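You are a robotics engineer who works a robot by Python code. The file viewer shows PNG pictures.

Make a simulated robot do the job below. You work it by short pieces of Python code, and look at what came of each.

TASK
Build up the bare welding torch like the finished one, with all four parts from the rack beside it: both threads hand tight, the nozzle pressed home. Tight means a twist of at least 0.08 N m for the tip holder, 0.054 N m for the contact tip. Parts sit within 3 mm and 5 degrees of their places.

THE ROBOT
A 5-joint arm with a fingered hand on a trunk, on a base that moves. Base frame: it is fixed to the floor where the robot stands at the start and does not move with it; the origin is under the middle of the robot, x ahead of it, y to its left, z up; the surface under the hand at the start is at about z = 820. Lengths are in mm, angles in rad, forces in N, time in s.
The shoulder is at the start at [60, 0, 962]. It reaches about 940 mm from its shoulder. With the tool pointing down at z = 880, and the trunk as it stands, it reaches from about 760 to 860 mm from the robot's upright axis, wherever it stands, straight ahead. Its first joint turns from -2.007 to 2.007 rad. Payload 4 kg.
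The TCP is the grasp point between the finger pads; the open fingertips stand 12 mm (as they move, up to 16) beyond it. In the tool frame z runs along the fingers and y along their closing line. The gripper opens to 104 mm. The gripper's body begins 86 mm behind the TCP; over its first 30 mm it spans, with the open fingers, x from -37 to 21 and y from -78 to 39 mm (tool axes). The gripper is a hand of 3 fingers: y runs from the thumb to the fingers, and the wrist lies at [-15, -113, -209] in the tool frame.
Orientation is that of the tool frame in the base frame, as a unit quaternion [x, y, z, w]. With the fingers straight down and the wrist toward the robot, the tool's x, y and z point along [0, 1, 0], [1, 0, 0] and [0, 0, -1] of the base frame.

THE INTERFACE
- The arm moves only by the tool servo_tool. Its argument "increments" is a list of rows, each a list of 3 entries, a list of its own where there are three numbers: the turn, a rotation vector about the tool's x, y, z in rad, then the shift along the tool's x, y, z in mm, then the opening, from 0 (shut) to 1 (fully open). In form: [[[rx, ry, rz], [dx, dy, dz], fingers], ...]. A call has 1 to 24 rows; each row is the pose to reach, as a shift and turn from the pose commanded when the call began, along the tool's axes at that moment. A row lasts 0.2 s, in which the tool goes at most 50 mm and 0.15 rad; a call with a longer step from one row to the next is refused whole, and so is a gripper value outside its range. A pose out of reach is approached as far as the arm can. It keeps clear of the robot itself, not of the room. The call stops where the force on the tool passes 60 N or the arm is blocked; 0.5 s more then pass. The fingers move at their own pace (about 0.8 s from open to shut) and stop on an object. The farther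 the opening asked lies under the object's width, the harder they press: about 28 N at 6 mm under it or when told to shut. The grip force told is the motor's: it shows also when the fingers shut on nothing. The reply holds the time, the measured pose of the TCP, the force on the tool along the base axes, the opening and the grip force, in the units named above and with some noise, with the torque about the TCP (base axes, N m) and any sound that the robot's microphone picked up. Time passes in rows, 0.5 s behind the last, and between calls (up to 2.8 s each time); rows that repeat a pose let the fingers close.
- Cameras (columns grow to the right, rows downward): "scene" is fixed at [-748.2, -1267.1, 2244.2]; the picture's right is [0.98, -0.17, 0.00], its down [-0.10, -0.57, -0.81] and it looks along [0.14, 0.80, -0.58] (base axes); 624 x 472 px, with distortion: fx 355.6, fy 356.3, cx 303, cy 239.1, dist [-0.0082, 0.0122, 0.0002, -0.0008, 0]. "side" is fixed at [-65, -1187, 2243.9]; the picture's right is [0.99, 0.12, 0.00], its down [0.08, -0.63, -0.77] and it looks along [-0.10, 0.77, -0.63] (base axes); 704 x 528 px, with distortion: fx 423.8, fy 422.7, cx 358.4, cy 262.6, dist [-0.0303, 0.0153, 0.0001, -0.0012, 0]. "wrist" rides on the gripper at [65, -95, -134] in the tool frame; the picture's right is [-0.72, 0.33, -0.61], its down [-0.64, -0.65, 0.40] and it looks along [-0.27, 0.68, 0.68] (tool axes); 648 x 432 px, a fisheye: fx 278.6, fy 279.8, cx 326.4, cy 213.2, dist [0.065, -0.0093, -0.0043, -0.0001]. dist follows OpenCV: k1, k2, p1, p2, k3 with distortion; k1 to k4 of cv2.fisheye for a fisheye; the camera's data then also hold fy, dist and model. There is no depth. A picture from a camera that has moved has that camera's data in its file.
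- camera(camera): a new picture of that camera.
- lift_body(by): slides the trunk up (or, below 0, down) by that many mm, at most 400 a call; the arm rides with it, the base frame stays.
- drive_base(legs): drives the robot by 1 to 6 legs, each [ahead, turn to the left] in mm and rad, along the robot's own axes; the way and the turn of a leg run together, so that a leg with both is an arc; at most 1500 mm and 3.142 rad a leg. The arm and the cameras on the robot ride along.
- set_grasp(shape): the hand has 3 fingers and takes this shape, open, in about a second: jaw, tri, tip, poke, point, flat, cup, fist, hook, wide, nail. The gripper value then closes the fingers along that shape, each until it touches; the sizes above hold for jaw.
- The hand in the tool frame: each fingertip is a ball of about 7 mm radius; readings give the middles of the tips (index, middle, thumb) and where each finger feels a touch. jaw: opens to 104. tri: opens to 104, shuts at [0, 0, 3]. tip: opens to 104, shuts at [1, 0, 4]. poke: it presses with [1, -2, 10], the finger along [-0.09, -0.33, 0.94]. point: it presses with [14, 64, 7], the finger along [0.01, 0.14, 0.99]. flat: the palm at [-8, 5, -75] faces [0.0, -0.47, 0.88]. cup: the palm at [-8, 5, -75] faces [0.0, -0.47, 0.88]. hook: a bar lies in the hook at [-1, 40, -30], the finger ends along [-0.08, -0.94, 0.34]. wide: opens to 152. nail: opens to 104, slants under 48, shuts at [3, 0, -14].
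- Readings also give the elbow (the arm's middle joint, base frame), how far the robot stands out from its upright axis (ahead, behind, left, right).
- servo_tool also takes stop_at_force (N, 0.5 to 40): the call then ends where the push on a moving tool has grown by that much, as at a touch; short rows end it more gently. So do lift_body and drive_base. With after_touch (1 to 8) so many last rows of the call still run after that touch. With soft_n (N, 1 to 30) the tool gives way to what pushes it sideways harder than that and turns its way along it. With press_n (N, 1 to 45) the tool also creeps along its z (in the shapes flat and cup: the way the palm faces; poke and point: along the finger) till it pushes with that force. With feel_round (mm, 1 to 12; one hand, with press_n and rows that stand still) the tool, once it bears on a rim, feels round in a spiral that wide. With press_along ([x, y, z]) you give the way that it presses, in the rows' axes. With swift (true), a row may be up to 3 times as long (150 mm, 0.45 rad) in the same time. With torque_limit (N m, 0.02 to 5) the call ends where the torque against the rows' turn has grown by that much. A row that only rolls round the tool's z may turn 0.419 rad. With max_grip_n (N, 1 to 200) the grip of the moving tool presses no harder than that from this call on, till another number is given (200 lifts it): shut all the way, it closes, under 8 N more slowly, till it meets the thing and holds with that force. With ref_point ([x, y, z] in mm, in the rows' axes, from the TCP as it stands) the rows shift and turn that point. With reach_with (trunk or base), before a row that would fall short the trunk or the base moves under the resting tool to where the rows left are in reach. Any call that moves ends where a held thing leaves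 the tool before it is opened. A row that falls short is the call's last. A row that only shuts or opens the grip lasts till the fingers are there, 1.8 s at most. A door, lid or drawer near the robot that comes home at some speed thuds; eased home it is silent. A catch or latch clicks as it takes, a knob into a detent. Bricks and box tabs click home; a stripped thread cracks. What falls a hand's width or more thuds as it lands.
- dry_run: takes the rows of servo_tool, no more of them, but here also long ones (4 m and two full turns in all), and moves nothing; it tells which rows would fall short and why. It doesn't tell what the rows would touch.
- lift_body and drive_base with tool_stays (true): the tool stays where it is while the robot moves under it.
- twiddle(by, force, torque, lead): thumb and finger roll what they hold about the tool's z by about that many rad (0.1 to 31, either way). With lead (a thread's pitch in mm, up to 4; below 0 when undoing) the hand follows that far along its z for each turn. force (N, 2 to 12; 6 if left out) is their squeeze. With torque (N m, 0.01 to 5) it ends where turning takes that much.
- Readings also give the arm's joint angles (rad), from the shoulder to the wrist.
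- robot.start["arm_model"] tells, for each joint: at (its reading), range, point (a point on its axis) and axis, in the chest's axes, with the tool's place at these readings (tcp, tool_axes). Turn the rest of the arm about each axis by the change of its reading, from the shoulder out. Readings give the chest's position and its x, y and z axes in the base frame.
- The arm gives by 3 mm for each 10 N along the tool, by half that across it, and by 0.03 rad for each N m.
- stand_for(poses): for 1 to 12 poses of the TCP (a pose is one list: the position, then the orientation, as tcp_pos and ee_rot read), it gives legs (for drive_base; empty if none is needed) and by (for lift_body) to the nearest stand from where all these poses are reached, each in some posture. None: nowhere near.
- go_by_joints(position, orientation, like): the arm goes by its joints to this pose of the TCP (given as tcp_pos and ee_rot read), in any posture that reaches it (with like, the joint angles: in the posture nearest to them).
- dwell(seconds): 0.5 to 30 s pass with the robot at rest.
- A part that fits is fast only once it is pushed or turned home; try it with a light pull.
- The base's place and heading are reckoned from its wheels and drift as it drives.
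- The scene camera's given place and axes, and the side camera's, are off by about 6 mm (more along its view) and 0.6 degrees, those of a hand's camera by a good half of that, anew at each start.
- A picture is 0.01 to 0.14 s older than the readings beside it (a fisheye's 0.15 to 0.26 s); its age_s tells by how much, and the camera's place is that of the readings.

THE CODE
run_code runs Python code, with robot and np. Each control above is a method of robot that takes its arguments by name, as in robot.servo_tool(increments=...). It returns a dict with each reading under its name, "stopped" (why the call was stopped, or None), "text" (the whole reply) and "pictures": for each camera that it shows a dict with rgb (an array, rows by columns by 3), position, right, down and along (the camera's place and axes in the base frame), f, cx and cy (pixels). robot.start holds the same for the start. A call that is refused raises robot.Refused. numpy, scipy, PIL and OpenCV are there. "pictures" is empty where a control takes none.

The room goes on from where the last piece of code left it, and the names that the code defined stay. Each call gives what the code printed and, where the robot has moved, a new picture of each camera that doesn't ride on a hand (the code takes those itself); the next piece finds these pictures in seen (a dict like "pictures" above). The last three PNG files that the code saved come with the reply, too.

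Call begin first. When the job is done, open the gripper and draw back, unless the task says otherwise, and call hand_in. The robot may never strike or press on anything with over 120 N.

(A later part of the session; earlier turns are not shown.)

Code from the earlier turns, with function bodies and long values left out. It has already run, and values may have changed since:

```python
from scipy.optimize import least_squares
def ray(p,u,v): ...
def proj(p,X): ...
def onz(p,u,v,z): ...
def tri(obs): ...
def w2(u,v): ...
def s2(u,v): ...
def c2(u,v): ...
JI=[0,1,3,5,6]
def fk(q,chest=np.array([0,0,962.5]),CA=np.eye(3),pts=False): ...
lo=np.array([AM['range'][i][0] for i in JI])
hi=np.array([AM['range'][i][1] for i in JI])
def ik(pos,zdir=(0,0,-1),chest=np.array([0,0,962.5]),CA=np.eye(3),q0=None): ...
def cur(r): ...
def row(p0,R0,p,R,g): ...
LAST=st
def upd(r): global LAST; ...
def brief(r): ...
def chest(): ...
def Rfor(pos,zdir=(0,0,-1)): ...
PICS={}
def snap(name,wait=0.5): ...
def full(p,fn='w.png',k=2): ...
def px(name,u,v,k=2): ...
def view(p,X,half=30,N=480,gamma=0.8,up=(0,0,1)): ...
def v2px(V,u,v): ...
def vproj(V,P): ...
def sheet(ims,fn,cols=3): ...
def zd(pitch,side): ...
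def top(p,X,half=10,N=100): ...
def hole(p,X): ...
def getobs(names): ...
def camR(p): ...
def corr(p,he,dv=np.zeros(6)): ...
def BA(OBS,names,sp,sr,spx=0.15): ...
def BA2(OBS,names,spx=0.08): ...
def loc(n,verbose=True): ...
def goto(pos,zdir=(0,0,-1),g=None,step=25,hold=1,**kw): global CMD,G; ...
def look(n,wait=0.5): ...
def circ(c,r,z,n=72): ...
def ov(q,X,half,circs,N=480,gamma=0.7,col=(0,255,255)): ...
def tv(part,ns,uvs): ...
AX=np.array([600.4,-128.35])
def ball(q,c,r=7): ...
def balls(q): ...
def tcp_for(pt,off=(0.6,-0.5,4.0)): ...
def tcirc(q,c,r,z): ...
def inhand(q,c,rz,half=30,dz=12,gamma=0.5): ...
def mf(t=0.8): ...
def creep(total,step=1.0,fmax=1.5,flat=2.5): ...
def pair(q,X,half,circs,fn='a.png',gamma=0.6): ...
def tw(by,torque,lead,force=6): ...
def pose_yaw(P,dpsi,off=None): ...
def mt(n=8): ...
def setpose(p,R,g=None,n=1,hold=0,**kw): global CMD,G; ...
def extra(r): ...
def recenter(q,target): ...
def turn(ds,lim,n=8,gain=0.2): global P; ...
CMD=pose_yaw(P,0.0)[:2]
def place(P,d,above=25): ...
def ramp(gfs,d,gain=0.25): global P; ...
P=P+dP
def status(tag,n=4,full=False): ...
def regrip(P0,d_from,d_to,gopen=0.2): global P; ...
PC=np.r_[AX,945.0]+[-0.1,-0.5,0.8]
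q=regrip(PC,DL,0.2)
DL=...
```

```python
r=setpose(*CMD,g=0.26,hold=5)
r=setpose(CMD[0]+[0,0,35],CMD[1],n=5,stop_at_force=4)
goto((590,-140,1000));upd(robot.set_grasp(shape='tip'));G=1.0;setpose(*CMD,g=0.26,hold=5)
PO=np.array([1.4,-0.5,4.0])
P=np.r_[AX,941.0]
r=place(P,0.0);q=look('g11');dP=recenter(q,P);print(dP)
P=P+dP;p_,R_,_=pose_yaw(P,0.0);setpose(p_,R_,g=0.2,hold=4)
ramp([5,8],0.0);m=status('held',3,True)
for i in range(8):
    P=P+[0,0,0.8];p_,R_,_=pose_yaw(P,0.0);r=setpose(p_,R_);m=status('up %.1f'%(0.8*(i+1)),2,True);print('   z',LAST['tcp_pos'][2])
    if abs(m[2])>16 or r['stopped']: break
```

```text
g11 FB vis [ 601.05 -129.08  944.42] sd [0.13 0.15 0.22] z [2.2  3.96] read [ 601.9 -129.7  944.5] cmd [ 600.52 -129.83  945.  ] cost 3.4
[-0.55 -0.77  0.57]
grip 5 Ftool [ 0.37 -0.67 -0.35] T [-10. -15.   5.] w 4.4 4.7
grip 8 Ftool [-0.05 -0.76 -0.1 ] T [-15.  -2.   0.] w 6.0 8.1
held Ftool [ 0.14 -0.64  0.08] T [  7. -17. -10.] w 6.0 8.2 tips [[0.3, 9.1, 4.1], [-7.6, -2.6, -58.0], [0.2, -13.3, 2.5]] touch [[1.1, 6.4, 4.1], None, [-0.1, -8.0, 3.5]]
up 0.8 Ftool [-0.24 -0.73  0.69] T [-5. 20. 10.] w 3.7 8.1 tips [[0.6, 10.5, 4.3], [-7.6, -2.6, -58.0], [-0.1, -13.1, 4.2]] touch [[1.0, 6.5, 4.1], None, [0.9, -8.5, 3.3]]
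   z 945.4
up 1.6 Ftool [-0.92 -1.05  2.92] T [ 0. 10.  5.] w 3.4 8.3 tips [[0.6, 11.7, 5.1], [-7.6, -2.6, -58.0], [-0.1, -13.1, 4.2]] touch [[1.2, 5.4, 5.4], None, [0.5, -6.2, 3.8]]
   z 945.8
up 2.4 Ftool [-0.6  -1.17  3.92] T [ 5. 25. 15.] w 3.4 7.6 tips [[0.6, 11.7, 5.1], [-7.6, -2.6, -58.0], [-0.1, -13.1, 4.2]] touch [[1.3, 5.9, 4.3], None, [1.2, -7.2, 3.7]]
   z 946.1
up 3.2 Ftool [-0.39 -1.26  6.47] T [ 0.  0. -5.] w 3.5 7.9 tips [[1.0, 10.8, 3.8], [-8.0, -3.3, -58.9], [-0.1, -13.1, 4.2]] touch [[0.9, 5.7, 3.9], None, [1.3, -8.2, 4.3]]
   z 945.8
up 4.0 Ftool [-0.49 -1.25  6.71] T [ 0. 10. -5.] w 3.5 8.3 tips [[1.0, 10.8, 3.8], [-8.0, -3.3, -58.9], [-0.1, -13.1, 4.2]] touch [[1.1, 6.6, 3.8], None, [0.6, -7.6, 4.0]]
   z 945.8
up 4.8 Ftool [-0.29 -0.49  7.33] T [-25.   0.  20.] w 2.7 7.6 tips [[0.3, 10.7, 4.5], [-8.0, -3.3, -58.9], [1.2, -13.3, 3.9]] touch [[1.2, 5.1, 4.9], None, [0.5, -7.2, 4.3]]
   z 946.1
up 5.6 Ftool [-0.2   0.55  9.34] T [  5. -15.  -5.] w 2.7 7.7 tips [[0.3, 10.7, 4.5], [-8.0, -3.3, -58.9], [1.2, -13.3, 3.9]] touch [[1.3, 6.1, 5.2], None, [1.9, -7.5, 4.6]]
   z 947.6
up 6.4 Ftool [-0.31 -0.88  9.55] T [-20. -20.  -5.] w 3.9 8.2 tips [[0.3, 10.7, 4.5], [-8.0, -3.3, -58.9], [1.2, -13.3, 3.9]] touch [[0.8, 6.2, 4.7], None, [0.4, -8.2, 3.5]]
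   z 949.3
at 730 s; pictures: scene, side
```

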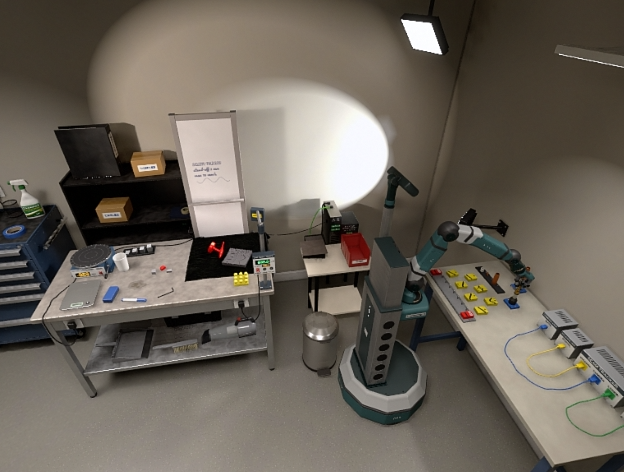

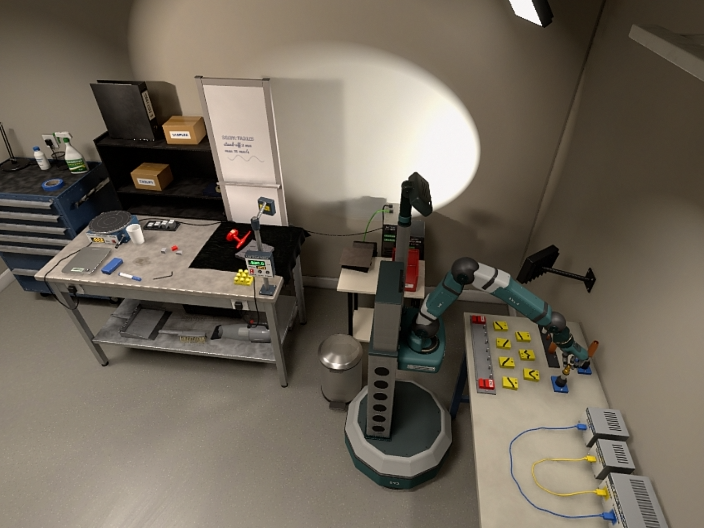

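```python
r=setpose(*CMD,g=0.2,hold=4)
PC=np.r_[AX,941.0]+[-0.5,-0.8,0.5]
q=regrip(PC,0.0,0.15);dP=recenter(q,np.r_[AX,941.0]);print('err',dP);P=P+dP*0.7
if ramp([5,8,11,13,14],0.15):
    DL=turn(np.arange(0.12,-0.26,-0.03),100,n=8)
m=status('end',12,True)
```

```text
err [ 0.02 -0.62  0.26]
grip 5 Ftool [-0.55 -0.57  0.01] T [  5. -15.  -2.] w 11.2 4.7
grip 8 Ftool [ 1.06 -0.47 -0.09] T [12.  0.  8.] w 9.0 7.1
grip 11 Ftool [ 0.68 -0.44 -0.05] T [ 8.  2. -2.] w 9.6 10.5
grip 13 Ftool [-0.32 -0.95 -0.05] T [ 15. -15. -30.] w 7.8 13.0
grip 14 Ftool [-0.33 -0.9  -0.23] T [  2. -25.  18.] w 8.5 14.1
d 0.12 Ftool [-1.22 -0.28  0.18] T [-14. -19.  12.] w 8.6 13.9
d 0.09 Ftool [ 2.03 -0.05 -0.04] T [ 15. -19.  39.] w 8.6 14.2
d 0.06 Ftool [ 2.22 -0.25 -0.12] T [ -2. -34.  59.] w 8.6 14.2
d 0.03 Ftool [ 1.55 -1.09 -0.03] T [ -2. -14.  34.] w 7.9 13.1
d 0.00 Ftool [ 0.7  -0.6  -0.09] T [-22. -24.  51.] w 7.9 13.7
d -0.03 Ftool [-1.35 -0.78 -0.08] T [-26. -16.  59.] w 8.2 13.8
d -0.06 Ftool [-1.56  0.55  0.05] T [-20. -22.  81.] w 7.8 14.0
d -0.09 Ftool [-0.47  2.3  -0.37] T [-26. -36.  64.] w 7.8 13.9
d -0.12 Ftool [-2.59 -0.22 -0.19] T [-32. -31.  59.] w 7.8 13.8
d -0.15 Ftool [-1.19 -0.82 -0.03] T [-24. -11.  36.] w 8.9 13.9
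d -0.18 Ftool [-1.18 -0.67 -0.01] T [-32.  -9.  51.] w 8.5 13.8
d -0.21 Ftool [-1.59 -0.53 -0.21] T [-42.  -2.  59.] w 8.3 14.2
d -0.24 Ftool [-1.86 -0.91 -0.16] T [-42. -14.  82.] w 8.3 14.2
end Ftool [-1.92 -0.88 -0.42] T [-48.  -6.  75.] w 8.3 14.5 tips [[1.8, 11.1, 4.0], [-8.3, -2.0, -58.4], [1.3, -11.8, 2.6]] touch [[1.9, 6.0, 4.6], None, [1.9, -6.7, 3.1]]
at 822 s; pictures: scene, side
```

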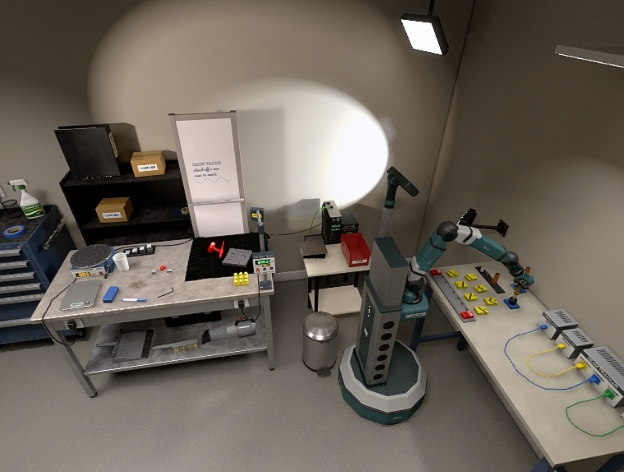

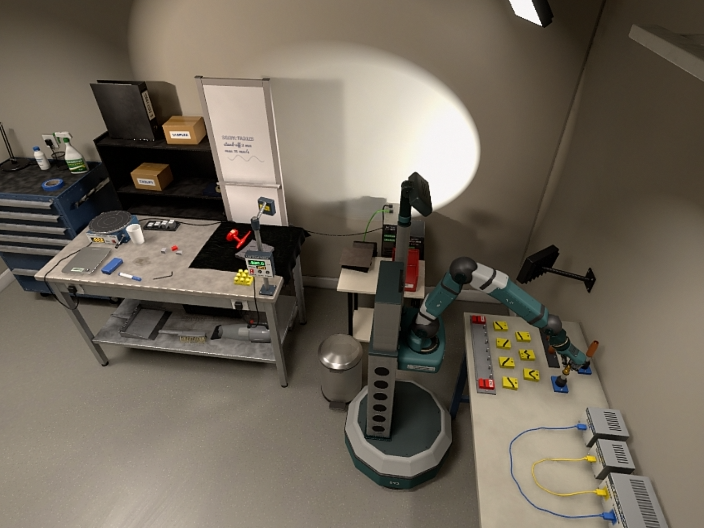

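```python
SOUNDS=[]
def upd(r):
    global LAST
    if 'tcp_pos' in r: LAST=r
    for l in r['text'].split('\n'):
        if any(w in l.lower() for w in ('sound','crack','click','thud','heard')): SOUNDS.append((r.get('clock'),l));print('SOUND',l)
    return r
q=regrip(PC+[0,-0.4,0.2],DL,0.15);dP=recenter(q,np.r_[AX,941.0]);print('err',dP);P=P+dP*0.7
if ramp([5,8,11,13,15,16,17],0.15):
    DL=turn(np.arange(0.12,-0.26,-0.03),102,n=6,gain=0.12)
m=status('end',12,True)
```

```text
err [-0.16  0.7   0.1 ]
grip 5 Ftool [-0.93  0.01  0.14] T [  8. -28.  18.] w 7.2 5.0
grip 8 Ftool [-2.53  0.24  0.37] T [-18.  28.  12.] w 8.1 8.1
grip 11 Ftool [-1.84 -0.77  0.18] T [-35.   5.  52.] w 8.1 10.9
grip 13 Ftool [ 1.62 -0.32 -0.1 ] T [ -2. -12.  50.] w 8.1 12.5
grip 15 Ftool [ 0.38 -0.95  0.06] T [-8. -8. 32.] w 7.8 15.2
grip 16 Ftool [-4.49  0.88  0.26] T [-45. -10.   0.] w 7.8 15.8
grip 17 Ftool [-5.15 -0.62  0.52] T [-32. -30.  32.] w 7.7 16.8
d 0.12 Ftool [-4.55 -0.63  0.27] T [-27.  12.  42.] w 7.1 17.5
d 0.09 Ftool [-3.05 -0.15  0.26] T [-38. -17.  65.] w 6.6 17.6
d 0.06 Ftool [-0.97 -0.79 -0.06] T [-38.   7.  82.] w 6.9 17.1
d 0.03 Ftool [-0.89 -1.3   0.11] T [-47.  17.  68.] w 6.9 17.0
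d 0.00 Ftool [-2.32 -0.18  0.03] T [-40.  10.  67.] w 7.0 16.7
d -0.03 Ftool [-0.62 -0.19 -0.05] T [-62. -10.  57.] w 6.9 16.1
d -0.06 Ftool [-1.1  -0.91 -0.16] T [-38.  -2.  53.] w 6.9 16.6
d -0.09 Ftool [-0.53  0.59 -0.16] T [-40. -17.  58.] w 7.3 17.2
d -0.12 Ftool [-2.26 -1.15 -0.4 ] T [-50.  -7.  70.] w 7.3 17.3
d -0.15 Ftool [-1.72 -0.9  -0.1 ] T [-48.  -2.  85.] w 7.3 16.8
d -0.18 Ftool [-1.47 -0.96 -0.34] T [-48.  15.  88.] w 7.3 17.1
d -0.21 Ftool [-0.13 -1.8   0.15] T [-57.   0.  93.] w 7.3 17.3
d -0.24 Ftool [-1.39 -0.76 -0.06] T [-53. -17.  65.] w 7.3 17.2
end Ftool [-1.61 -0.73 -0.12] T [-53.   5.  72.] w 7.3 16.8 tips [[4.7, 10.4, 3.8], [-8.1, -2.9, -58.5], [3.9, -12.3, 2.8]] touch [[5.0, 6.2, 4.3], None, [5.2, -7.2, 3.9]]
at 906 s; pictures: scene, side
```

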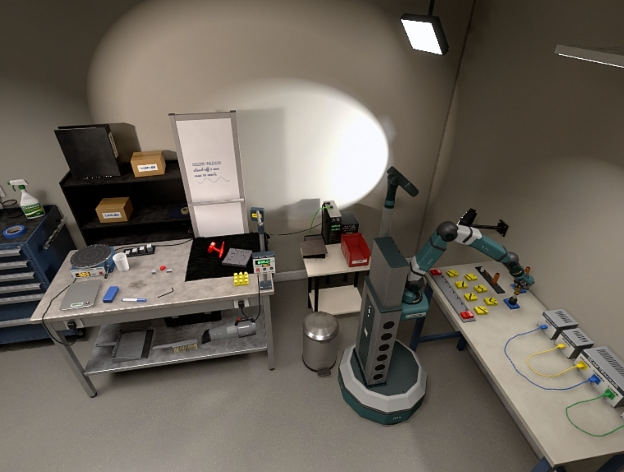

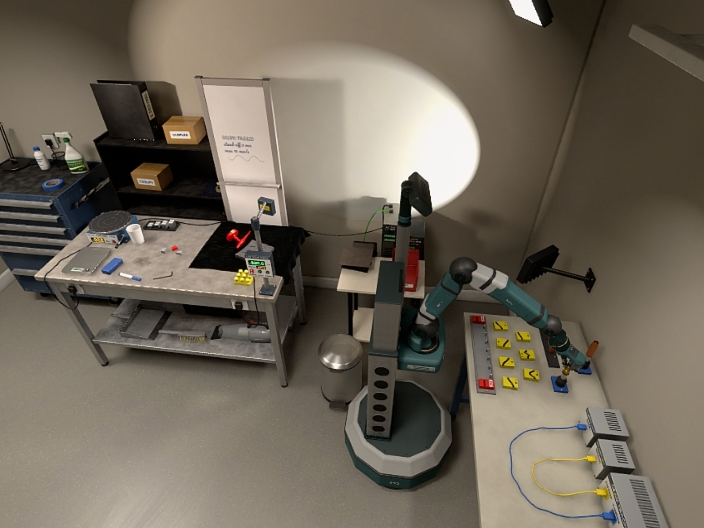

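```python
def axis_torque(m):
    T=[t for t in LAST.get('touch') or [] if t is not None]
    c=np.mean(T,0) if T else PO
    rb=CMD[1]@c
    return m[5]-np.cross(rb,m[:3])[2]
def turn(ds,lim,n=8,gain=0.12,pf=None):
    global P
    for d in ds:
        p_,R_,_=(pf or pose_yaw)(P,d);r=setpose(p_,R_,n=2);m=status('d %.2f'%d,n);e=extra(r);ta=axis_torque(m)
        print('      about axis %.0f'%ta,LAST.get('touch'),e or '')
        if ta>lim or np.linalg.norm(m[:3])>7 or r['stopped']: break
        P=P+np.clip(gain*m[:3],-0.6,0.6)
    return d
if ramp([17,18,19,20,20],DL,gain=0.2):
    DL=turn(np.arange(-0.26,-0.41,-0.02),105,n=6)
m=status('end',12,True);print(axis_torque(m))
```

```text
grip 17 Ftool [-1.55 -0.63 -0.19] T [-65.   8.  65.] w 7.3 17.6
grip 18 Ftool [-8.45  2.34 -1.76] T [-18.   8. -12.] w 0.0 18.1
end Ftool [-4.09  6.28 -0.58] T [-22. -10. -43.] w 0.1 17.5 tips [[2.4, 4.8, 3.1], [-9.4, -2.4, -58.3], [-3.5, 1.9, -0.9]] touch None
-32.45044643998858
at 919 s; pictures: scene, side
```

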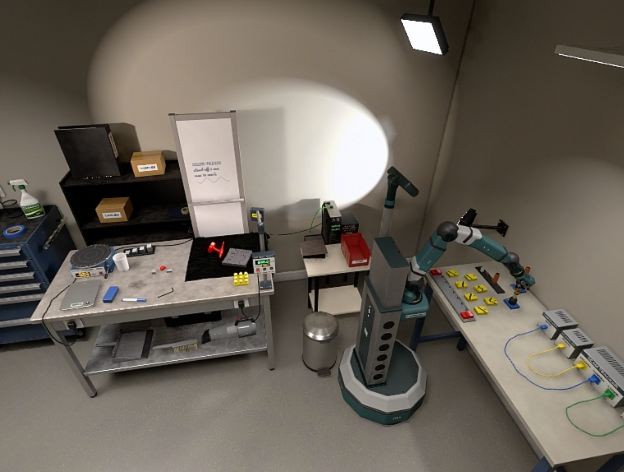

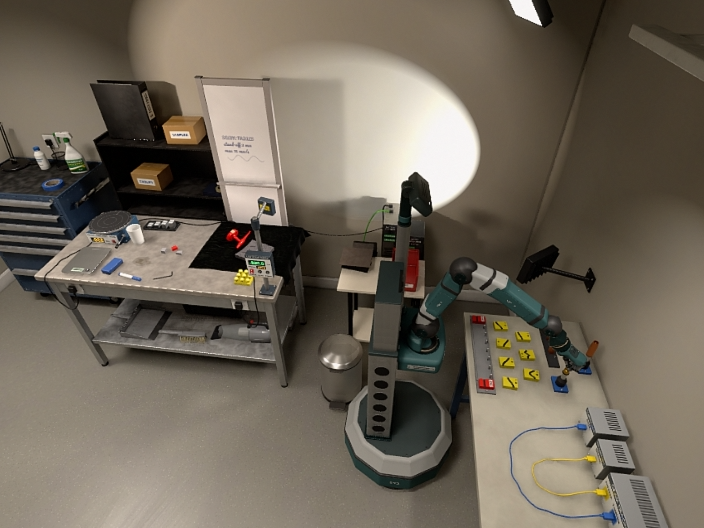

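```python
def escape(gopen=0.26):
    for i in range(4):
        m=mt(1)
        if np.linalg.norm(m[:3])<1.0: break
        setpose(CMD[0]+np.clip(0.45*m[:3],-4,4),CMD[1],n=2)
    print('residual',m[:3])
    r=setpose(CMD[0]+[0,0,28],CMD[1],n=7,hold=1,stop_at_force=6);m=status('up',1)
    return r
r=escape();brief(r)
q=look('g12');pair(q,[*AX,945],40,[circ(AX,7,952.3)],gamma=0.5)
```

```text
STOP stopped in row 2: the held thing left the tool; the commanded pose is now the measured one
residual [ 1.3  -1.82 -0.5 ]
up Ftool [ 0.19 -0.18  0.3 ] T [30.  0. 10.] w 0.0 17.6
{'stopped': None, 'tcp_pos': [599.5, -140.8, 971.9], 'ee_rot': [0.861, 0.502, 0.073, -0.042], 'contact_force': [-0.2, -1.1, -0.5], 'wrist_torque': [-0.01, 0.0, -0.04], 'width': 0.0, 'gripper_force': 18.4, 'fingertips': [[3.4, -6.7, -0.7], [-9.4, -2.4, -58.3], [-5.6, 4.8, -2.3]]}
g12 B vis [ 599.67 -140.49  971.77] sd [0.17 0.19 0.56] z [ 83.52 145.49] read [ 599.4 -140.7  971.9] cmd [ 600.73 -142.    973.11] cost 0.9
at 928 s; pictures: scene, side, a.png
```

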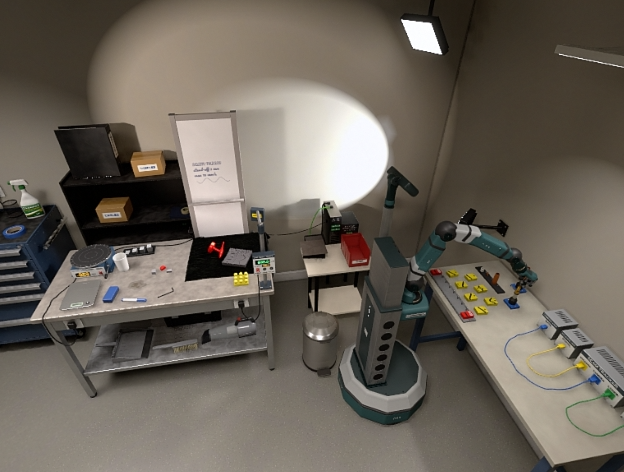

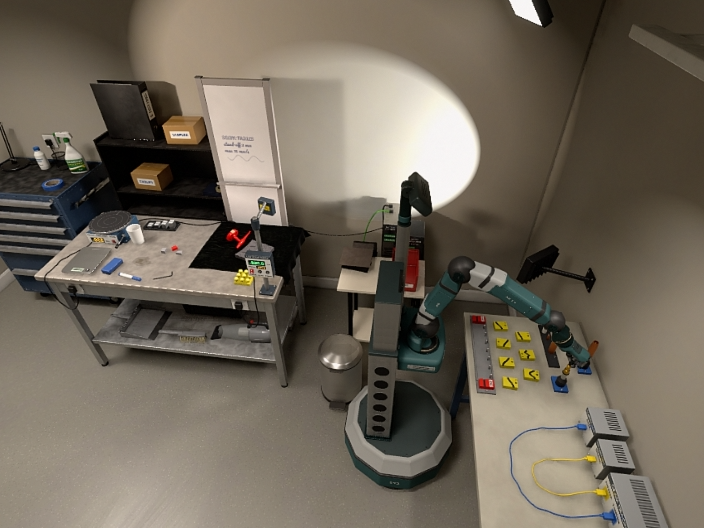

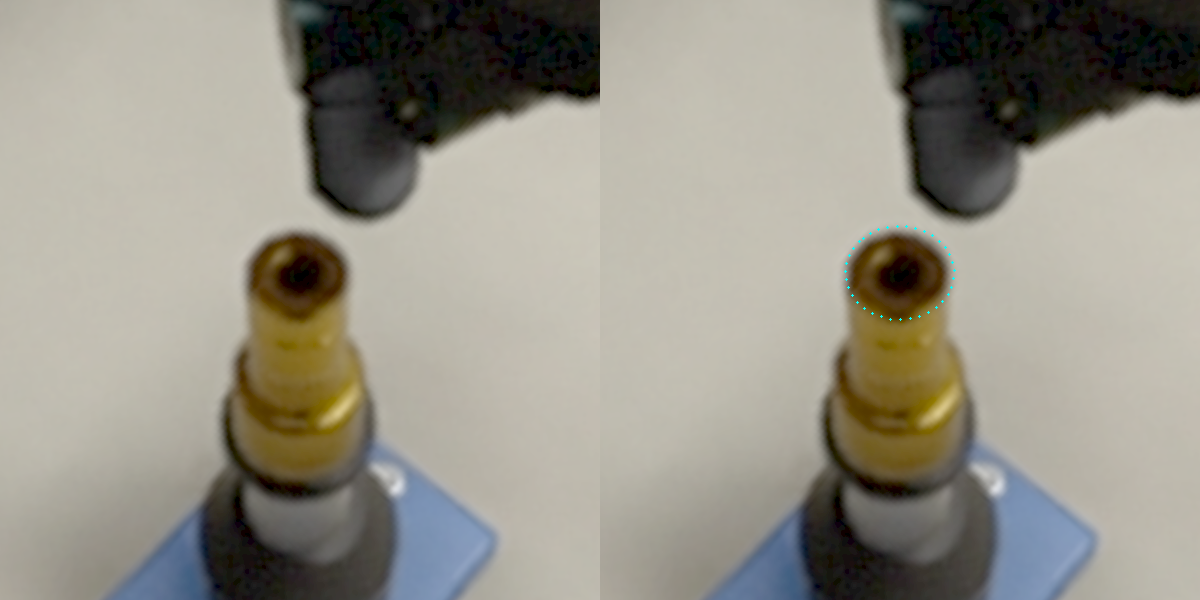

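```python
PHI=0.0
def pose_yaw(P,dpsi,off=None):
    off=PO if off is None else np.array(off)
    P=np.array(P,float);R0=Rfor(tcp_for(P,off));psi=np.arctan2(R0[1,1],R0[0,1])+dpsi
    yd=np.array([np.cos(psi)*np.cos(PHI),np.sin(psi)*np.cos(PHI),-np.sin(PHI)]);c,CA=chest()
    q0,_=ik(P,(0,0,-1),c,CA,LAST['joint angles'])
    def f(x):
        q=np.zeros(7);q[JI]=x;p,R=fk(q,c,CA);return np.r_[p+R@off-P,300*(R[:,1]-yd)]
    s=least_squares(f,q0[JI],bounds=(lo,hi));assert np.linalg.norm(s.fun)<0.3,s.fun
    q=np.zeros(7);q[JI]=s.x;p,R=fk(q,c,CA);return p,R,q
r=setpose(CMD[0]+[0,0,10],CMD[1],g=0.3,n=2,hold=6,max_grip_n=10)
PHI=0.38;PO=np.array([1.4,-0.5,4.0])
for d in (0.2,0,-0.3):
    p_,R_,q_=pose_yaw([*AX,940],d);print(d,p_,R_[:,2],q_[JI])
P=np.r_[AX,940.0]
r=place(P,0.2,above=35);brief(r);q=look('g13');dP=recenter(q,P);print(dP)
P=P+dP;p_,R_,_=pose_yaw(P,0.2);setpose(p_,R_,g=0.23,hold=4);m=status('tare',4,True)
ok=ramp([5,8],0.2);m=status('held',2,True)
q=look('g14');pair(q,[*AX,940],35,[circ(AX,7,952.3)],gamma=0.5)
```

```text
0.2 [ 602.3  -129.62  943.6 ] [-0.37 -0.04 -0.93] [ 0.24  0.45  1.43  0.99 -0.22]
0 [ 601.92 -130.2   943.53] [-0.36  0.1  -0.93] [ 0.26  0.45  1.44  0.99 -0.  ]
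-0.3 [ 601.06 -130.86  943.39] [-0.26  0.28 -0.92] [0.28 0.42 1.49 0.96 0.33]
{'stopped': None, 'tcp_pos': [601.7, -128.6, 942.9], 'ee_rot': [0.711, 0.677, -0.151, -0.115], 'contact_force': [-0.1, 0.1, 0.2], 'wrist_torque': [0.01, 0.0, -0.03], 'width': 31.1, 'gripper_force': 0.2, 'fingertips': [[-0.5, 22.1, 3.4], [-9.1, -3.8, -47.0], [0.0, -22.7, 2.9]]}
g13 DFBGE vis [ 601.42 -128.88  943.79] sd [0.12 0.13 0.19] z [-370.36  -40.34] read [ 601.8 -128.6  943. ] cmd [ 602.3  -129.62  943.6 ] cost 3.5
[ 0.87 -0.73 -0.18]
tare Ftool [-0.1   0.07 -0.16] T [ 0. -8. 12.] w 21.7 0.1 tips [[0.0, 18.7, 4.1], [-9.6, -4.2, -46.7], [0.4, -20.0, 3.6]] touch None
grip 5 Ftool [-0.79  0.37 -0.22] T [  8. -18.  -5.] w 9.1 5.7
grip 8 Ftool [-1.74  0.04  0.01] T [-20. -45.  12.] w 10.3 7.8
held Ftool [-1.72 -0.04  0.08] T [-15. -60.  25.] w 10.3 8.3 tips [[1.7, 10.5, 3.7], [-7.9, -2.4, -59.0], [0.0, -14.3, 3.3]] touch [[2.1, 7.0, 5.8], None, [0.7, -9.3, 1.0]]
g14 DFBGE vis [ 602.7  -129.65  943.12] sd [0.12 0.13 0.19] z [-369.19  -40.3 ] read [ 602.4 -129.5  942.9] cmd [ 603.27 -130.55  943.45] cost 2.9
at 947 s; pictures: scene, side, a.png
```

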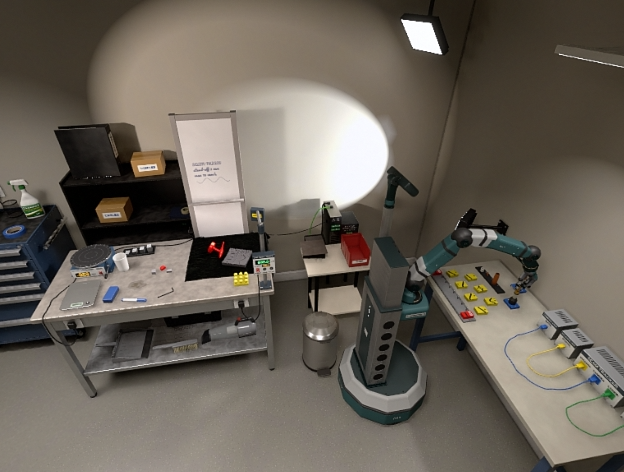

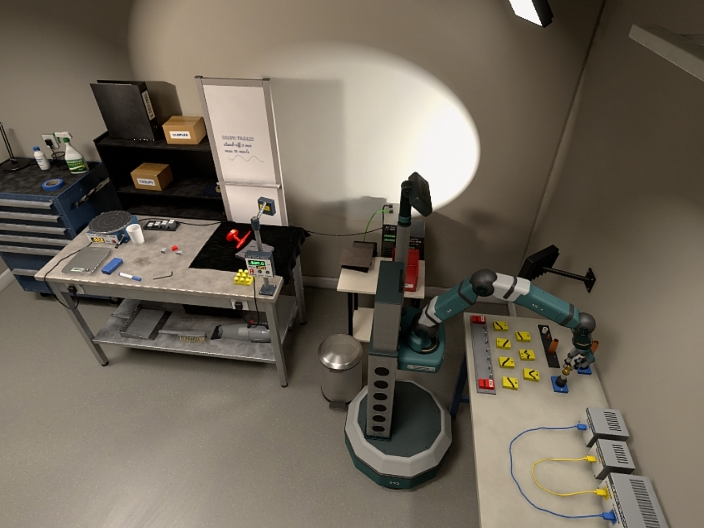

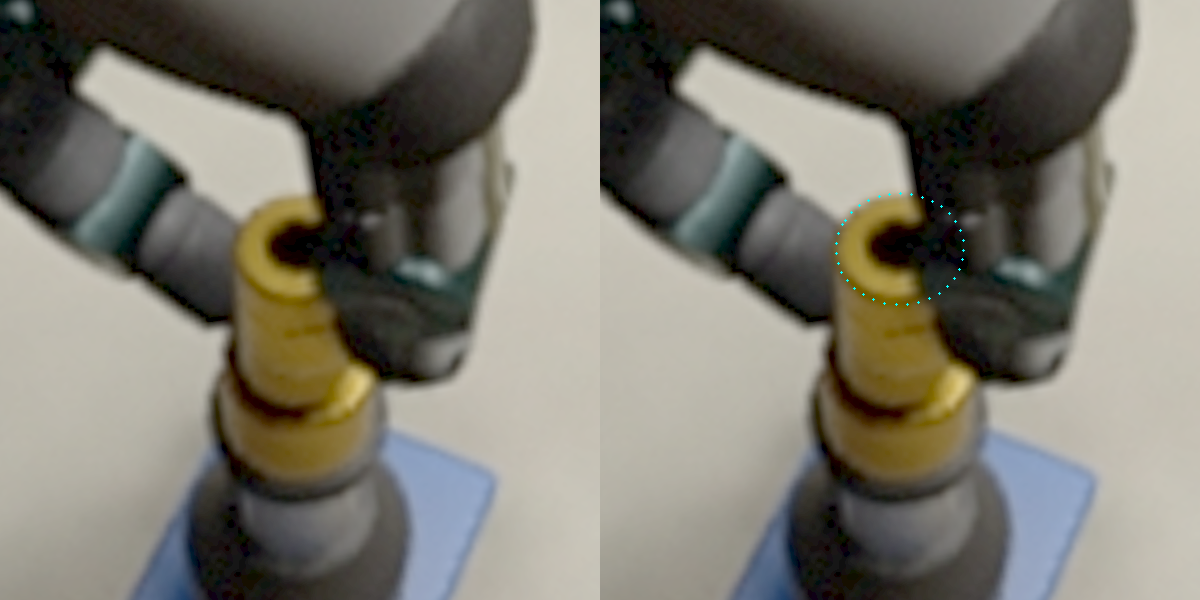

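```python
if ramp([8,11,13,14],0.2):
    DL=turn(np.arange(0.17,-0.26,-0.03),105,n=6)
m=status('end',12,True);print(axis_torque(m))
```

```text
grip 8 Ftool [-1.72 -0.02  0.16] T [-15. -42.  -8.] w 10.3 8.3
grip 11 Ftool [ 0.49 -1.07  0.48] T [  5. -85.  28.] w 10.4 10.9
grip 13 Ftool [ 0.01 -0.6   0.12] T [   2. -115.    8.] w 9.1 13.2
grip 14 Ftool [ 0.29 -0.31  0.11] T [  -5. -108.  -22.] w 9.0 14.1
d 0.17 Ftool [-1.18 -0.82  0.41] T [ -13. -105.   10.] w 8.1 13.7
      about axis 6 [[1.0, 6.9, 5.7], None, [1.8, -8.5, 1.1]] 
d 0.14 Ftool [-1.06  0.35 -0.09] T [   3. -130.   53.] w 9.5 13.0
      about axis 52 [[0.8, 7.6, 5.4], None, [1.0, -8.8, 1.0]] 
d 0.11 Ftool [ 0.31  1.68 -0.72] T [   2. -132.   52.] w 9.0 14.1
      about axis 55 [[0.9, 6.7, 6.6], None, [1.8, -9.3, 0.9]] 
d 0.08 Ftool [0.28 0.62 0.4 ] T [  -2. -117.   65.] w 8.9 14.0
      about axis 66 [[1.0, 6.7, 6.5], None, [1.3, -9.4, 1.0]] 
d 0.05 Ftool [-0.09 -0.11  0.22] T [  17. -107.   58.] w 8.9 13.7
      about axis 58 [[0.7, 7.4, 6.2], None, [0.8, -10.7, 1.2]] 
d 0.02 Ftool [ 0.67  1.64 -0.59] T [   5. -132.   70.] w 8.9 14.2
      about axis 73 [[1.4, 7.3, 6.0], None, [1.0, -9.1, 1.1]] 
d -0.01 Ftool [ 0.22 -0.49  0.25] T [  22. -113.   65.] w 8.9 13.9
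      about axis 65 [[1.6, 6.9, 6.5], None, [1.3, -10.0, 1.2]] 
d -0.04 Ftool [-1.41  0.31 -0.18] T [  -5. -130.   68.] w 9.4 14.1
      about axis 65 [[1.2, 7.2, 5.3], None, [1.0, -10.1, 0.8]] 
d -0.07 Ftool [-1.94 -0.24 -0.09] T [   0. -135.   73.] w 9.4 13.8
      about axis 68 [[1.0, 7.0, 6.0], None, [0.7, -10.3, 1.0]] 
d -0.10 Ftool [-1.89 -0.83  0.25] T [ -22. -115.   73.] w 9.4 14.0
      about axis 67 [[2.0, 7.0, 5.7], None, [1.3, -9.8, -0.2]] 
d -0.13 Ftool [-1.75 -0.37  0.09] T [ -25. -117.   68.] w 9.4 14.0
      about axis 62 [[2.1, 7.0, 6.6], None, [2.7, -10.5, 1.0]] 
d -0.16 Ftool [-1.31  0.67 -0.48] T [ -28. -148.   75.] w 9.4 14.1
      about axis 73 [[2.8, 6.9, 6.2], None, [1.9, -10.0, 0.7]] 
d -0.19 Ftool [-0.33  2.79 -1.05] T [ -25. -147.   73.] w 9.4 14.0
      about axis 79 [[1.5, 7.4, 5.8], None, [2.2, -8.4, 0.9]] 
d -0.22 Ftool [-1.    0.26 -0.27] T [ -13. -137.   83.] w 9.5 14.1
      about axis 81 [[0.6, 6.5, 5.4], None, [2.0, -10.0, 0.5]] 
d -0.25 Ftool [-0.59 -0.85  0.28] T [ -10. -132.   87.] w 9.1 14.3
      about axis 83 [[0.9, 6.2, 5.8], None, [2.3, -9.8, 1.3]] 
end Ftool [-1.69 -0.34 -0.05] T [ -27. -111.   78.] w 8.8 13.9 tips [[2.1, 9.7, 3.6], [-7.9, -2.4, -59.0], [0.6, -14.8, 3.0]] touch [[3.4, 5.6, 6.1], None, [2.4, -9.5, 1.5]]
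71.08677168377139
at 1022 s; pictures: scene, side
```

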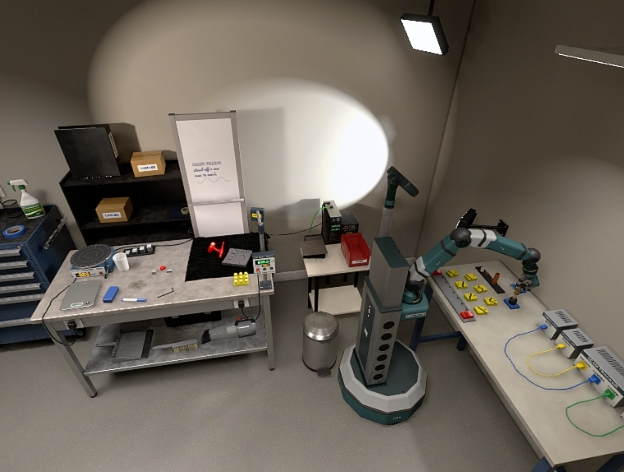

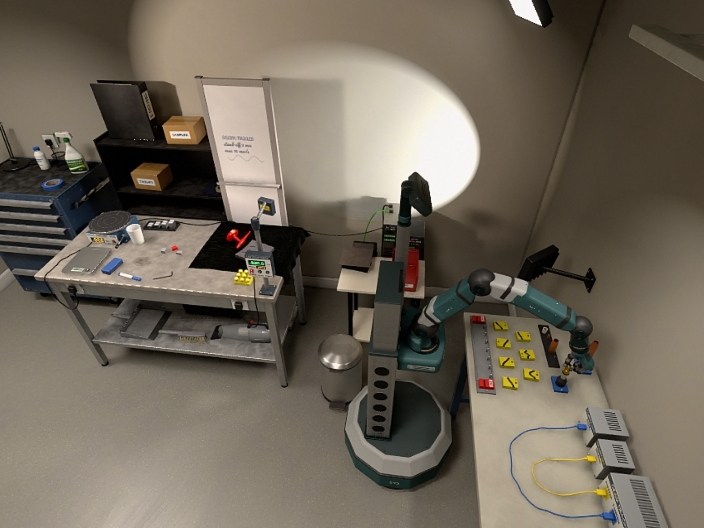

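```python
DL=turn(np.arange(-0.29,-0.62,-0.04),108,n=8)
m=status('end',12,True);print(axis_torque(m))
```

```text
d -0.29 Ftool [-3.9   0.53 -0.68] T [ -26. -122.  110.] w 9.0 14.1
      about axis 98 [[1.4, 5.7, 6.4], None, [2.8, -9.9, 1.9]] 
d -0.33 Ftool [-3.07  0.23 -0.4 ] T [ -41. -126.   99.] w 9.0 13.7
      about axis 88 [[2.0, 5.6, 6.3], None, [3.5, -11.0, 1.4]] 
d -0.37 Ftool [-4.11 -1.62  0.03] T [-48. -89.  74.] w 8.5 13.9
      about axis 58 [[2.7, 6.6, 4.9], None, [4.0, -9.7, 1.0]] 
d -0.41 Ftool [-2.24 -1.81  0.34] T [-44. -61.  51.] w 7.9 14.4
      about axis 39 [[2.1, 5.8, 6.5], None, [3.0, -9.0, 2.2]] 
d -0.45 Ftool [-1.93 -0.91  0.13] T [-61. -79.  44.] w 8.1 14.1
      about axis 36 [[2.0, 6.0, 5.8], None, [3.2, -8.5, 2.5]] 
d -0.49 Ftool [-0.99 -0.68 -0.23] T [-36. -75.  56.] w 8.1 13.9
      about axis 53 [[1.2, 5.9, 6.6], None, [2.1, -7.5, 2.0]] 
d -0.53 Ftool [-4.97 -1.95 -0.25] T [-50. -35.  31.] w 7.9 14.1
      about axis 18 [[3.0, 6.0, 5.9], None, [2.3, -6.3, 2.0]] 
d -0.57 Ftool [-5.1  -1.62 -1.67] T [-44. -38.  31.] w 7.4 13.8
      about axis 16 [[2.6, 5.2, 6.2], None, [3.0, -6.6, 2.0]] 
d -0.61 Ftool [-5.09 -1.63 -0.56] T [-40.  -2.  18.] w 8.1 14.2
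      about axis -1 [[4.5, 4.6, 5.2], None, [4.3, -6.5, 2.1]] 
end Ftool [-8.46 -1.58 -1.13] T [-49. -21.  27.] w 5.7 13.6 tips [[0.5, 5.4, 2.3], [-7.9, -2.4, -59.0], [1.4, -9.5, 2.3]] touch [[5.2, 4.1, 4.8], None, [4.2, -6.2, 2.2]]
1.5000944964075522
at 1071 s; pictures: scene, side
```

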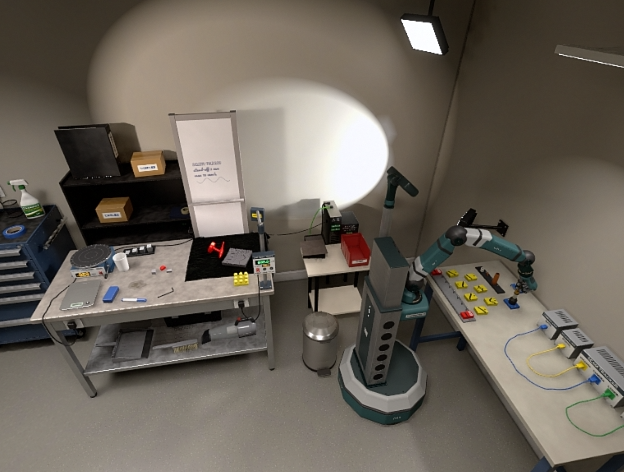

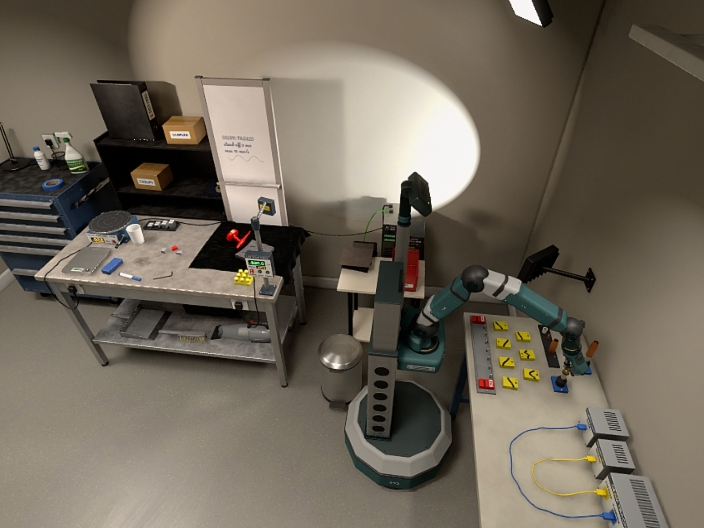

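```python
r=setpose(*CMD,g=0.25,hold=5);m=status('open',2,True);print(SOUNDS)
PO=np.array([1.4,-1.0,4.0])
PC=np.r_[AX,940.0]
for d in np.linspace(DL,0.3,8)[1:]:
    p_,R_,_=pose_yaw(PC,d);setpose(p_,R_,n=2)
q=look('g15');dP=recenter(q,PC);print(dP);P=PC+dP
p_,R_,_=pose_yaw(P,0.3);setpose(p_,R_,g=0.21,hold=3)
def turn(ds,lim,n=8,gain=0.2,fx0=0.0,minchord=0):
    global P
    for d in ds:
        p_,R_,_=pose_yaw(P,d);r=setpose(p_,R_,n=2);m=mt(n);e=extra(r);ta=axis_torque(m);R=CMD[1]
        print('d %.2f'%d,'Tax %.0f'%ta,'Ftool',R.T@m[:3],'T',m[3:].round(0),'w',LAST['width'],LAST['gripper_force'],LAST.get('touch'),e or '')
        TL.append(ta)
        if ta>lim or np.linalg.norm(m[:3])>6 or r['stopped']: break
        P=P+np.clip(gain*(m[:3]-fx0*R[:,0]),-0.7,0.7)
    return d
TL=[]
if ramp([5,8,11,13,14,15],0.3):
    DL=turn(np.arange(0.26,-0.31,-0.04),102,n=6,fx0=0.5)
m=status('end',12,True);print(axis_torque(m))
```

```text
open Ftool [-0.12  0.18 -0.04] T [  5. -20.   0.] w 26.6 0.0 tips [[0.3, 20.7, 4.0], [-8.2, -3.8, -47.6], [0.0, -21.7, 3.1]] touch None
[]
g15 DFBGE vis [ 602.17 -127.7   943.84] sd [0.12 0.13 0.19] z [-360.51 -108.41] read [ 603.  -126.7  943. ] cmd [ 602.89 -129.28  943.45] cost 6.5
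[ 0.71 -1.57 -0.38]
grip 5 Ftool [-0.43 -0.19 -0.02] T [-10. -55.  -8.] w 11.0 4.3
grip 8 Ftool [-0.91 -0.22  0.19] T [  0. -70. -30.] w 12.0 7.8
grip 11 Ftool [-1.36 -0.08  0.27] T [  2. -95.   0.] w 10.4 11.5
grip 13 Ftool [-1.01 -0.11  0.28] T [ -22. -150.    0.] w 10.3 12.7
grip 14 Ftool [-1.5   0.31  0.25] T [ -12. -132.   -2.] w 10.4 14.0
grip 15 Ftool [ 0.56 -0.12 -0.26] T [-15. -82.  -5.] w 10.7 6.9
d 0.26 Tax -16 Ftool [ 0.41  0.15 -0.14] T [  2. -97. -17.] w 10.8 6.6 [[2.6, 7.4, 5.9], None, [-1.0, -10.1, 0.5]] 
d 0.22 Tax -1 Ftool [-0.12  1.45 -0.86] T [-18. -92.  -3.] w 10.5 15.1 [[2.4, 6.9, 4.4], None, [0.6, -10.1, 0.3]] 
d 0.18 Tax 27 Ftool [-0.55  0.36  0.04] T [  -3. -100.   28.] w 9.9 7.3 [[2.3, 7.2, 5.9], None, [0.7, -10.2, 0.2]] 
d 0.14 Tax 47 Ftool [ 0.9   1.34 -0.61] T [  12. -100.   43.] w 9.9 7.0 [[0.5, 6.8, 6.2], None, [0.6, -10.3, 0.8]] 
d 0.10 Tax 22 Ftool [-0.86 -0.2   0.05] T [  8. -78.  25.] w 9.7 6.8 [[1.6, 6.5, 5.6], None, [2.3, -10.3, 1.6]] 
d 0.06 Tax 2 Ftool [-3.   -0.41  0.15] T [ -28. -122.   12.] w 9.9 15.2 [[2.7, 6.0, 4.5], None, [1.9, -10.7, 0.2]] 
d 0.02 Tax 24 Ftool [-1.65 -0.75  0.56] T [-15. -78.  30.] w 9.5 7.2 [[3.0, 7.1, 5.7], None, [1.2, -10.4, 0.9]] 
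d -0.02 Tax 32 Ftool [-0.11 -0.83  0.49] T [-13. -63.  35.] w 9.6 7.0 [[3.4, 6.3, 6.2], None, [3.1, -10.2, 1.4]] 
d -0.06 Tax 13 Ftool [-0.46 -0.83  0.23] T [-13. -73.  17.] w 9.9 6.5 [[1.9, 6.6, 5.9], None, [3.9, -9.4, 0.9]] 
d -0.10 Tax 9 Ftool [-0.17 -0.99  0.29] T [-17. -63.  12.] w 9.9 6.8 [[1.4, 5.5, 5.9], None, [3.2, -9.8, 0.9]] 
d -0.14 Tax 25 Ftool [-2.09 -0.52  0.1 ] T [-17. -77.  32.] w 9.2 15.4 [[3.6, 6.4, 5.0], None, [3.1, -9.3, -0.5]] 
d -0.18 Tax 37 Ftool [-3.4  -1.09  0.37] T [ -40. -110.   48.] w 8.8 15.0 [[2.6, 5.8, 4.6], None, [3.0, -9.1, 0.6]] 
d -0.22 Tax 43 Ftool [-5.4  -2.65  0.74] T [ -42. -100.   72.] w 8.4 14.8 [[3.9, 4.2, 5.6], None, [4.5, -8.6, 0.1]] 
end Ftool [-5.19 -2.66  0.63] T [ -42. -105.   67.] w 10.0 15.1 tips [[1.1, 7.2, 3.7], [-9.2, -2.1, -58.2], [1.1, -11.9, 1.8]] touch [[3.7, 4.8, 4.7], None, [4.4, -9.3, 0.1]]
39.99289668972168
at 1159 s; pictures: scene, side
```

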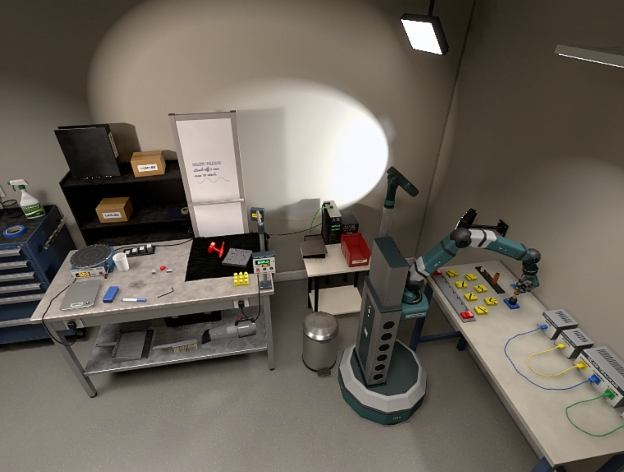

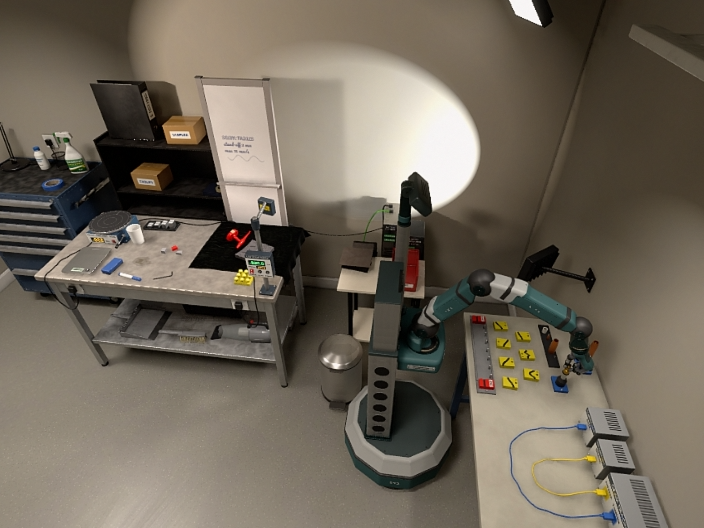

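```python
r=setpose(*CMD,g=0.25,hold=5)
PO=np.array([0.9,-1.0,4.0])
def vis():
    p=robot.camera(camera='wrist')['pictures']['wrist'];p['tcp']=cur(LAST);p['tips']=LAST.get('fingertips');PICS['tmp']=p;return loc('tmp',False)
def verr(TG):
    q=vis();e=recenter(q,TG);return e
def start_stroke(TG,d_from,d0,gopen=0.25,gnear=0.21):
    global P
    setpose(*CMD,g=gopen,hold=4)
    for d in np.linspace(d_from,d0,int(abs(d0-d_from)/0.12)+2)[1:]:
        p_,R_,_=pose_yaw(P,d);setpose(p_,R_,n=2)
    for i in range(3):
        upd(robot.dwell(seconds=0.5));e=verr(TG)
        if np.linalg.norm(e)<0.35: break
        P=P+e*0.9;p_,R_,_=pose_yaw(P,d0);setpose(p_,R_,g=gnear,hold=2)
    print('centred',e,'P',P)
def rep(tag,TG,n):
    L=[];TT=[];GF=[]
    for i in range(n):
        r=upd(robot.dwell(seconds=0.5));L.append(np.r_[r['mean force'],np.array(r['wrist_torque'])*1000]);GF.append(r['gripper_force'])
        T=r.get('touch') or []
        if sum(t is not None for t in T)>=2: TT.append([T[0] or [np.nan]*3,T[2] or [np.nan]*3])
    m=np.mean(L,0);e=verr(TG);R=CMD[1]
    ta=m[5]-np.cross(R@PO+e,m[:3])[2]
    TT=np.nanmean(TT,0).round(1).tolist() if TT else None
    print(tag,'Tax %.0f'%ta,'F',(R.T@m[:3]).round(1),'T',m[3:5].round(0),'w',LAST['width'],'gf %.1f-%.1f'%(min(GF),max(GF)),'e_tool',(R.T@e).round(1),TT)
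    return ta,m,e
def vramp(gfs,d,TG,g=0.0):
    for gf in gfs:
        p_,R_,_=pose_yaw(P,d);r=setpose(p_,R_,g=g,hold=4,max_grip_n=gf);ta,m,e=rep('grip %g'%gf,TG,3)
        if np.linalg.norm(m[:3])>6: return False
    return True
def vturn(ds,TG,lim,n=6,gain=0.7,fmax=6):
    global P
    for d in ds:
        p_,R_,_=pose_yaw(P,d);r=setpose(p_,R_,n=2);ta,m,e=rep('d %.2f'%d,TG,n);TL.append(ta)
        if abs(ta)>lim or np.linalg.norm(m[:3])>fmax or r['stopped']: break
        ex=CMD[1][:,0];P=P+np.clip(gain*(e@ex),-0.7,0.7)*ex
    return d
TG=np.r_[AX,940.0];P=TG+[0.7,-1.0,-0.3]
start_stroke(TG,DL,0.2)
if vramp([6,10,13],0.2,TG):
    DL=vturn(np.arange(0.16,-0.33,-0.04),TG,105)
```

```text
centred [0.16 0.11 0.15] P [ 601.19 -130.09  939.76]
grip 6 Tax -4 F [-1.2 -1.8  0.6] T [ -7. -23.] w 10.1 gf 5.7-6.2 e_tool [ 0.4  0.5 -0.5] [[2.2, 8.1, 6.0], [0.7, -9.0, 1.0]]
grip 10 Tax 15 F [-1.8 -1.6  0.9] T [ -7. -70.] w 10.6 gf 9.7-10.4 e_tool [ 0.5  0.4 -0.8] [[1.9, 8.6, 5.1], [0.6, -9.1, 1.1]]
grip 13 Tax -19 F [-1.6 -1.8  0.7] T [-27. -77.] w 10.7 gf 12.6-13.0 e_tool [ 0.5  0.5 -0.7] [[1.7, 8.5, 4.5], [0.6, -8.9, 0.9]]
d 0.16 Tax 15 F [-1.7 -2.3  1. ] T [ -8. -78.] w 10.4 gf 12.1-13.3 e_tool [ 0.5  0.1 -0.6] [[2.0, 7.1, 5.0], [1.2, -9.0, 1.1]]
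d 0.12 Tax 19 F [-2.5 -1.   0.3] T [ -8. -85.] w 11.4 gf 12.6-13.3 e_tool [ 0.1  0.  -1. ] [[1.7, 7.0, 4.9], [1.0, -9.0, 1.2]]
d 0.08 Tax 40 F [-2.3 -0.7  0.4] T [   8. -100.] w 11.5 gf 12.4-13.3 e_tool [ 0.1  0.4 -0.8] [[1.4, 7.0, 5.3], [1.0, -9.1, 0.9]]
d 0.04 Tax 35 F [-1.9 -1.   0.4] T [   2. -103.] w 11.7 gf 12.4-13.0 e_tool [ 0.2 -0.  -1.1] [[0.9, 6.8, 5.1], [0.1, -9.0, 0.8]]
d -0.00 Tax 49 F [-2.8 -1.2  0.4] T [ -12. -103.] w 11.7 gf 12.4-13.3 e_tool [-0.4 -0.1 -1.1] [[1.0, 7.0, 5.3], [-0.2, -10.0, -0.3]]
d -0.04 Tax 51 F [-0.8 -0.8  0.4] T [   3. -103.] w 11.7 gf 12.8-13.2 e_tool [-0.4 -0.  -0.9] [[1.3, 7.0, 5.0], [-0.3, -10.0, 0.3]]
d -0.08 Tax 80 F [ 0.4 -1.2  0.4] T [  -7. -120.] w 10.2 gf 12.7-13.5 e_tool [-0.1  0.1 -0.8] [[-0.1, 7.1, 5.1], [-0.2, -8.8, 1.2]]
d -0.12 Tax 81 F [-0.6 -0.9  0.5] T [  13. -112.] w 9.1 gf 12.6-13.4 e_tool [ 0.3  0.3 -0.1] [[1.1, 7.1, 5.0], [1.2, -8.7, 1.0]]
d -0.16 Tax 43 F [-2.1 -3.   1.5] T [-30. -93.] w 8.7 gf 12.6-13.5 e_tool [1.2 0.1 0.1] [[2.2, 7.0, 5.0], [1.0, -9.0, 1.0]]
d -0.20 Tax 57 F [-1.9 -1.7  0.7] T [ -48. -118.] w 7.1 gf 12.3-13.3 e_tool [0.9 0.2 0.4] [[1.2, 6.8, 6.0], [1.2, -8.8, 1.9]]
d -0.24 Tax 46 F [-4.5 -2.8  0.8] T [ -62. -120.] w 8.3 gf 12.6-13.0 e_tool [ 0.6  0.1 -0.1] [[1.4, 7.2, 5.5], [0.0, -9.2, 1.5]]
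d -0.28 Tax 92 F [-6.1 -2.9  0.8] T [ -22. -143.] w 8.5 gf 12.5-13.5 e_tool [0.4 0.3 0.2] [[0.8, 7.1, 5.2], [1.0, -10.2, -0.2]]
at 1221 s; pictures: scene, side
```

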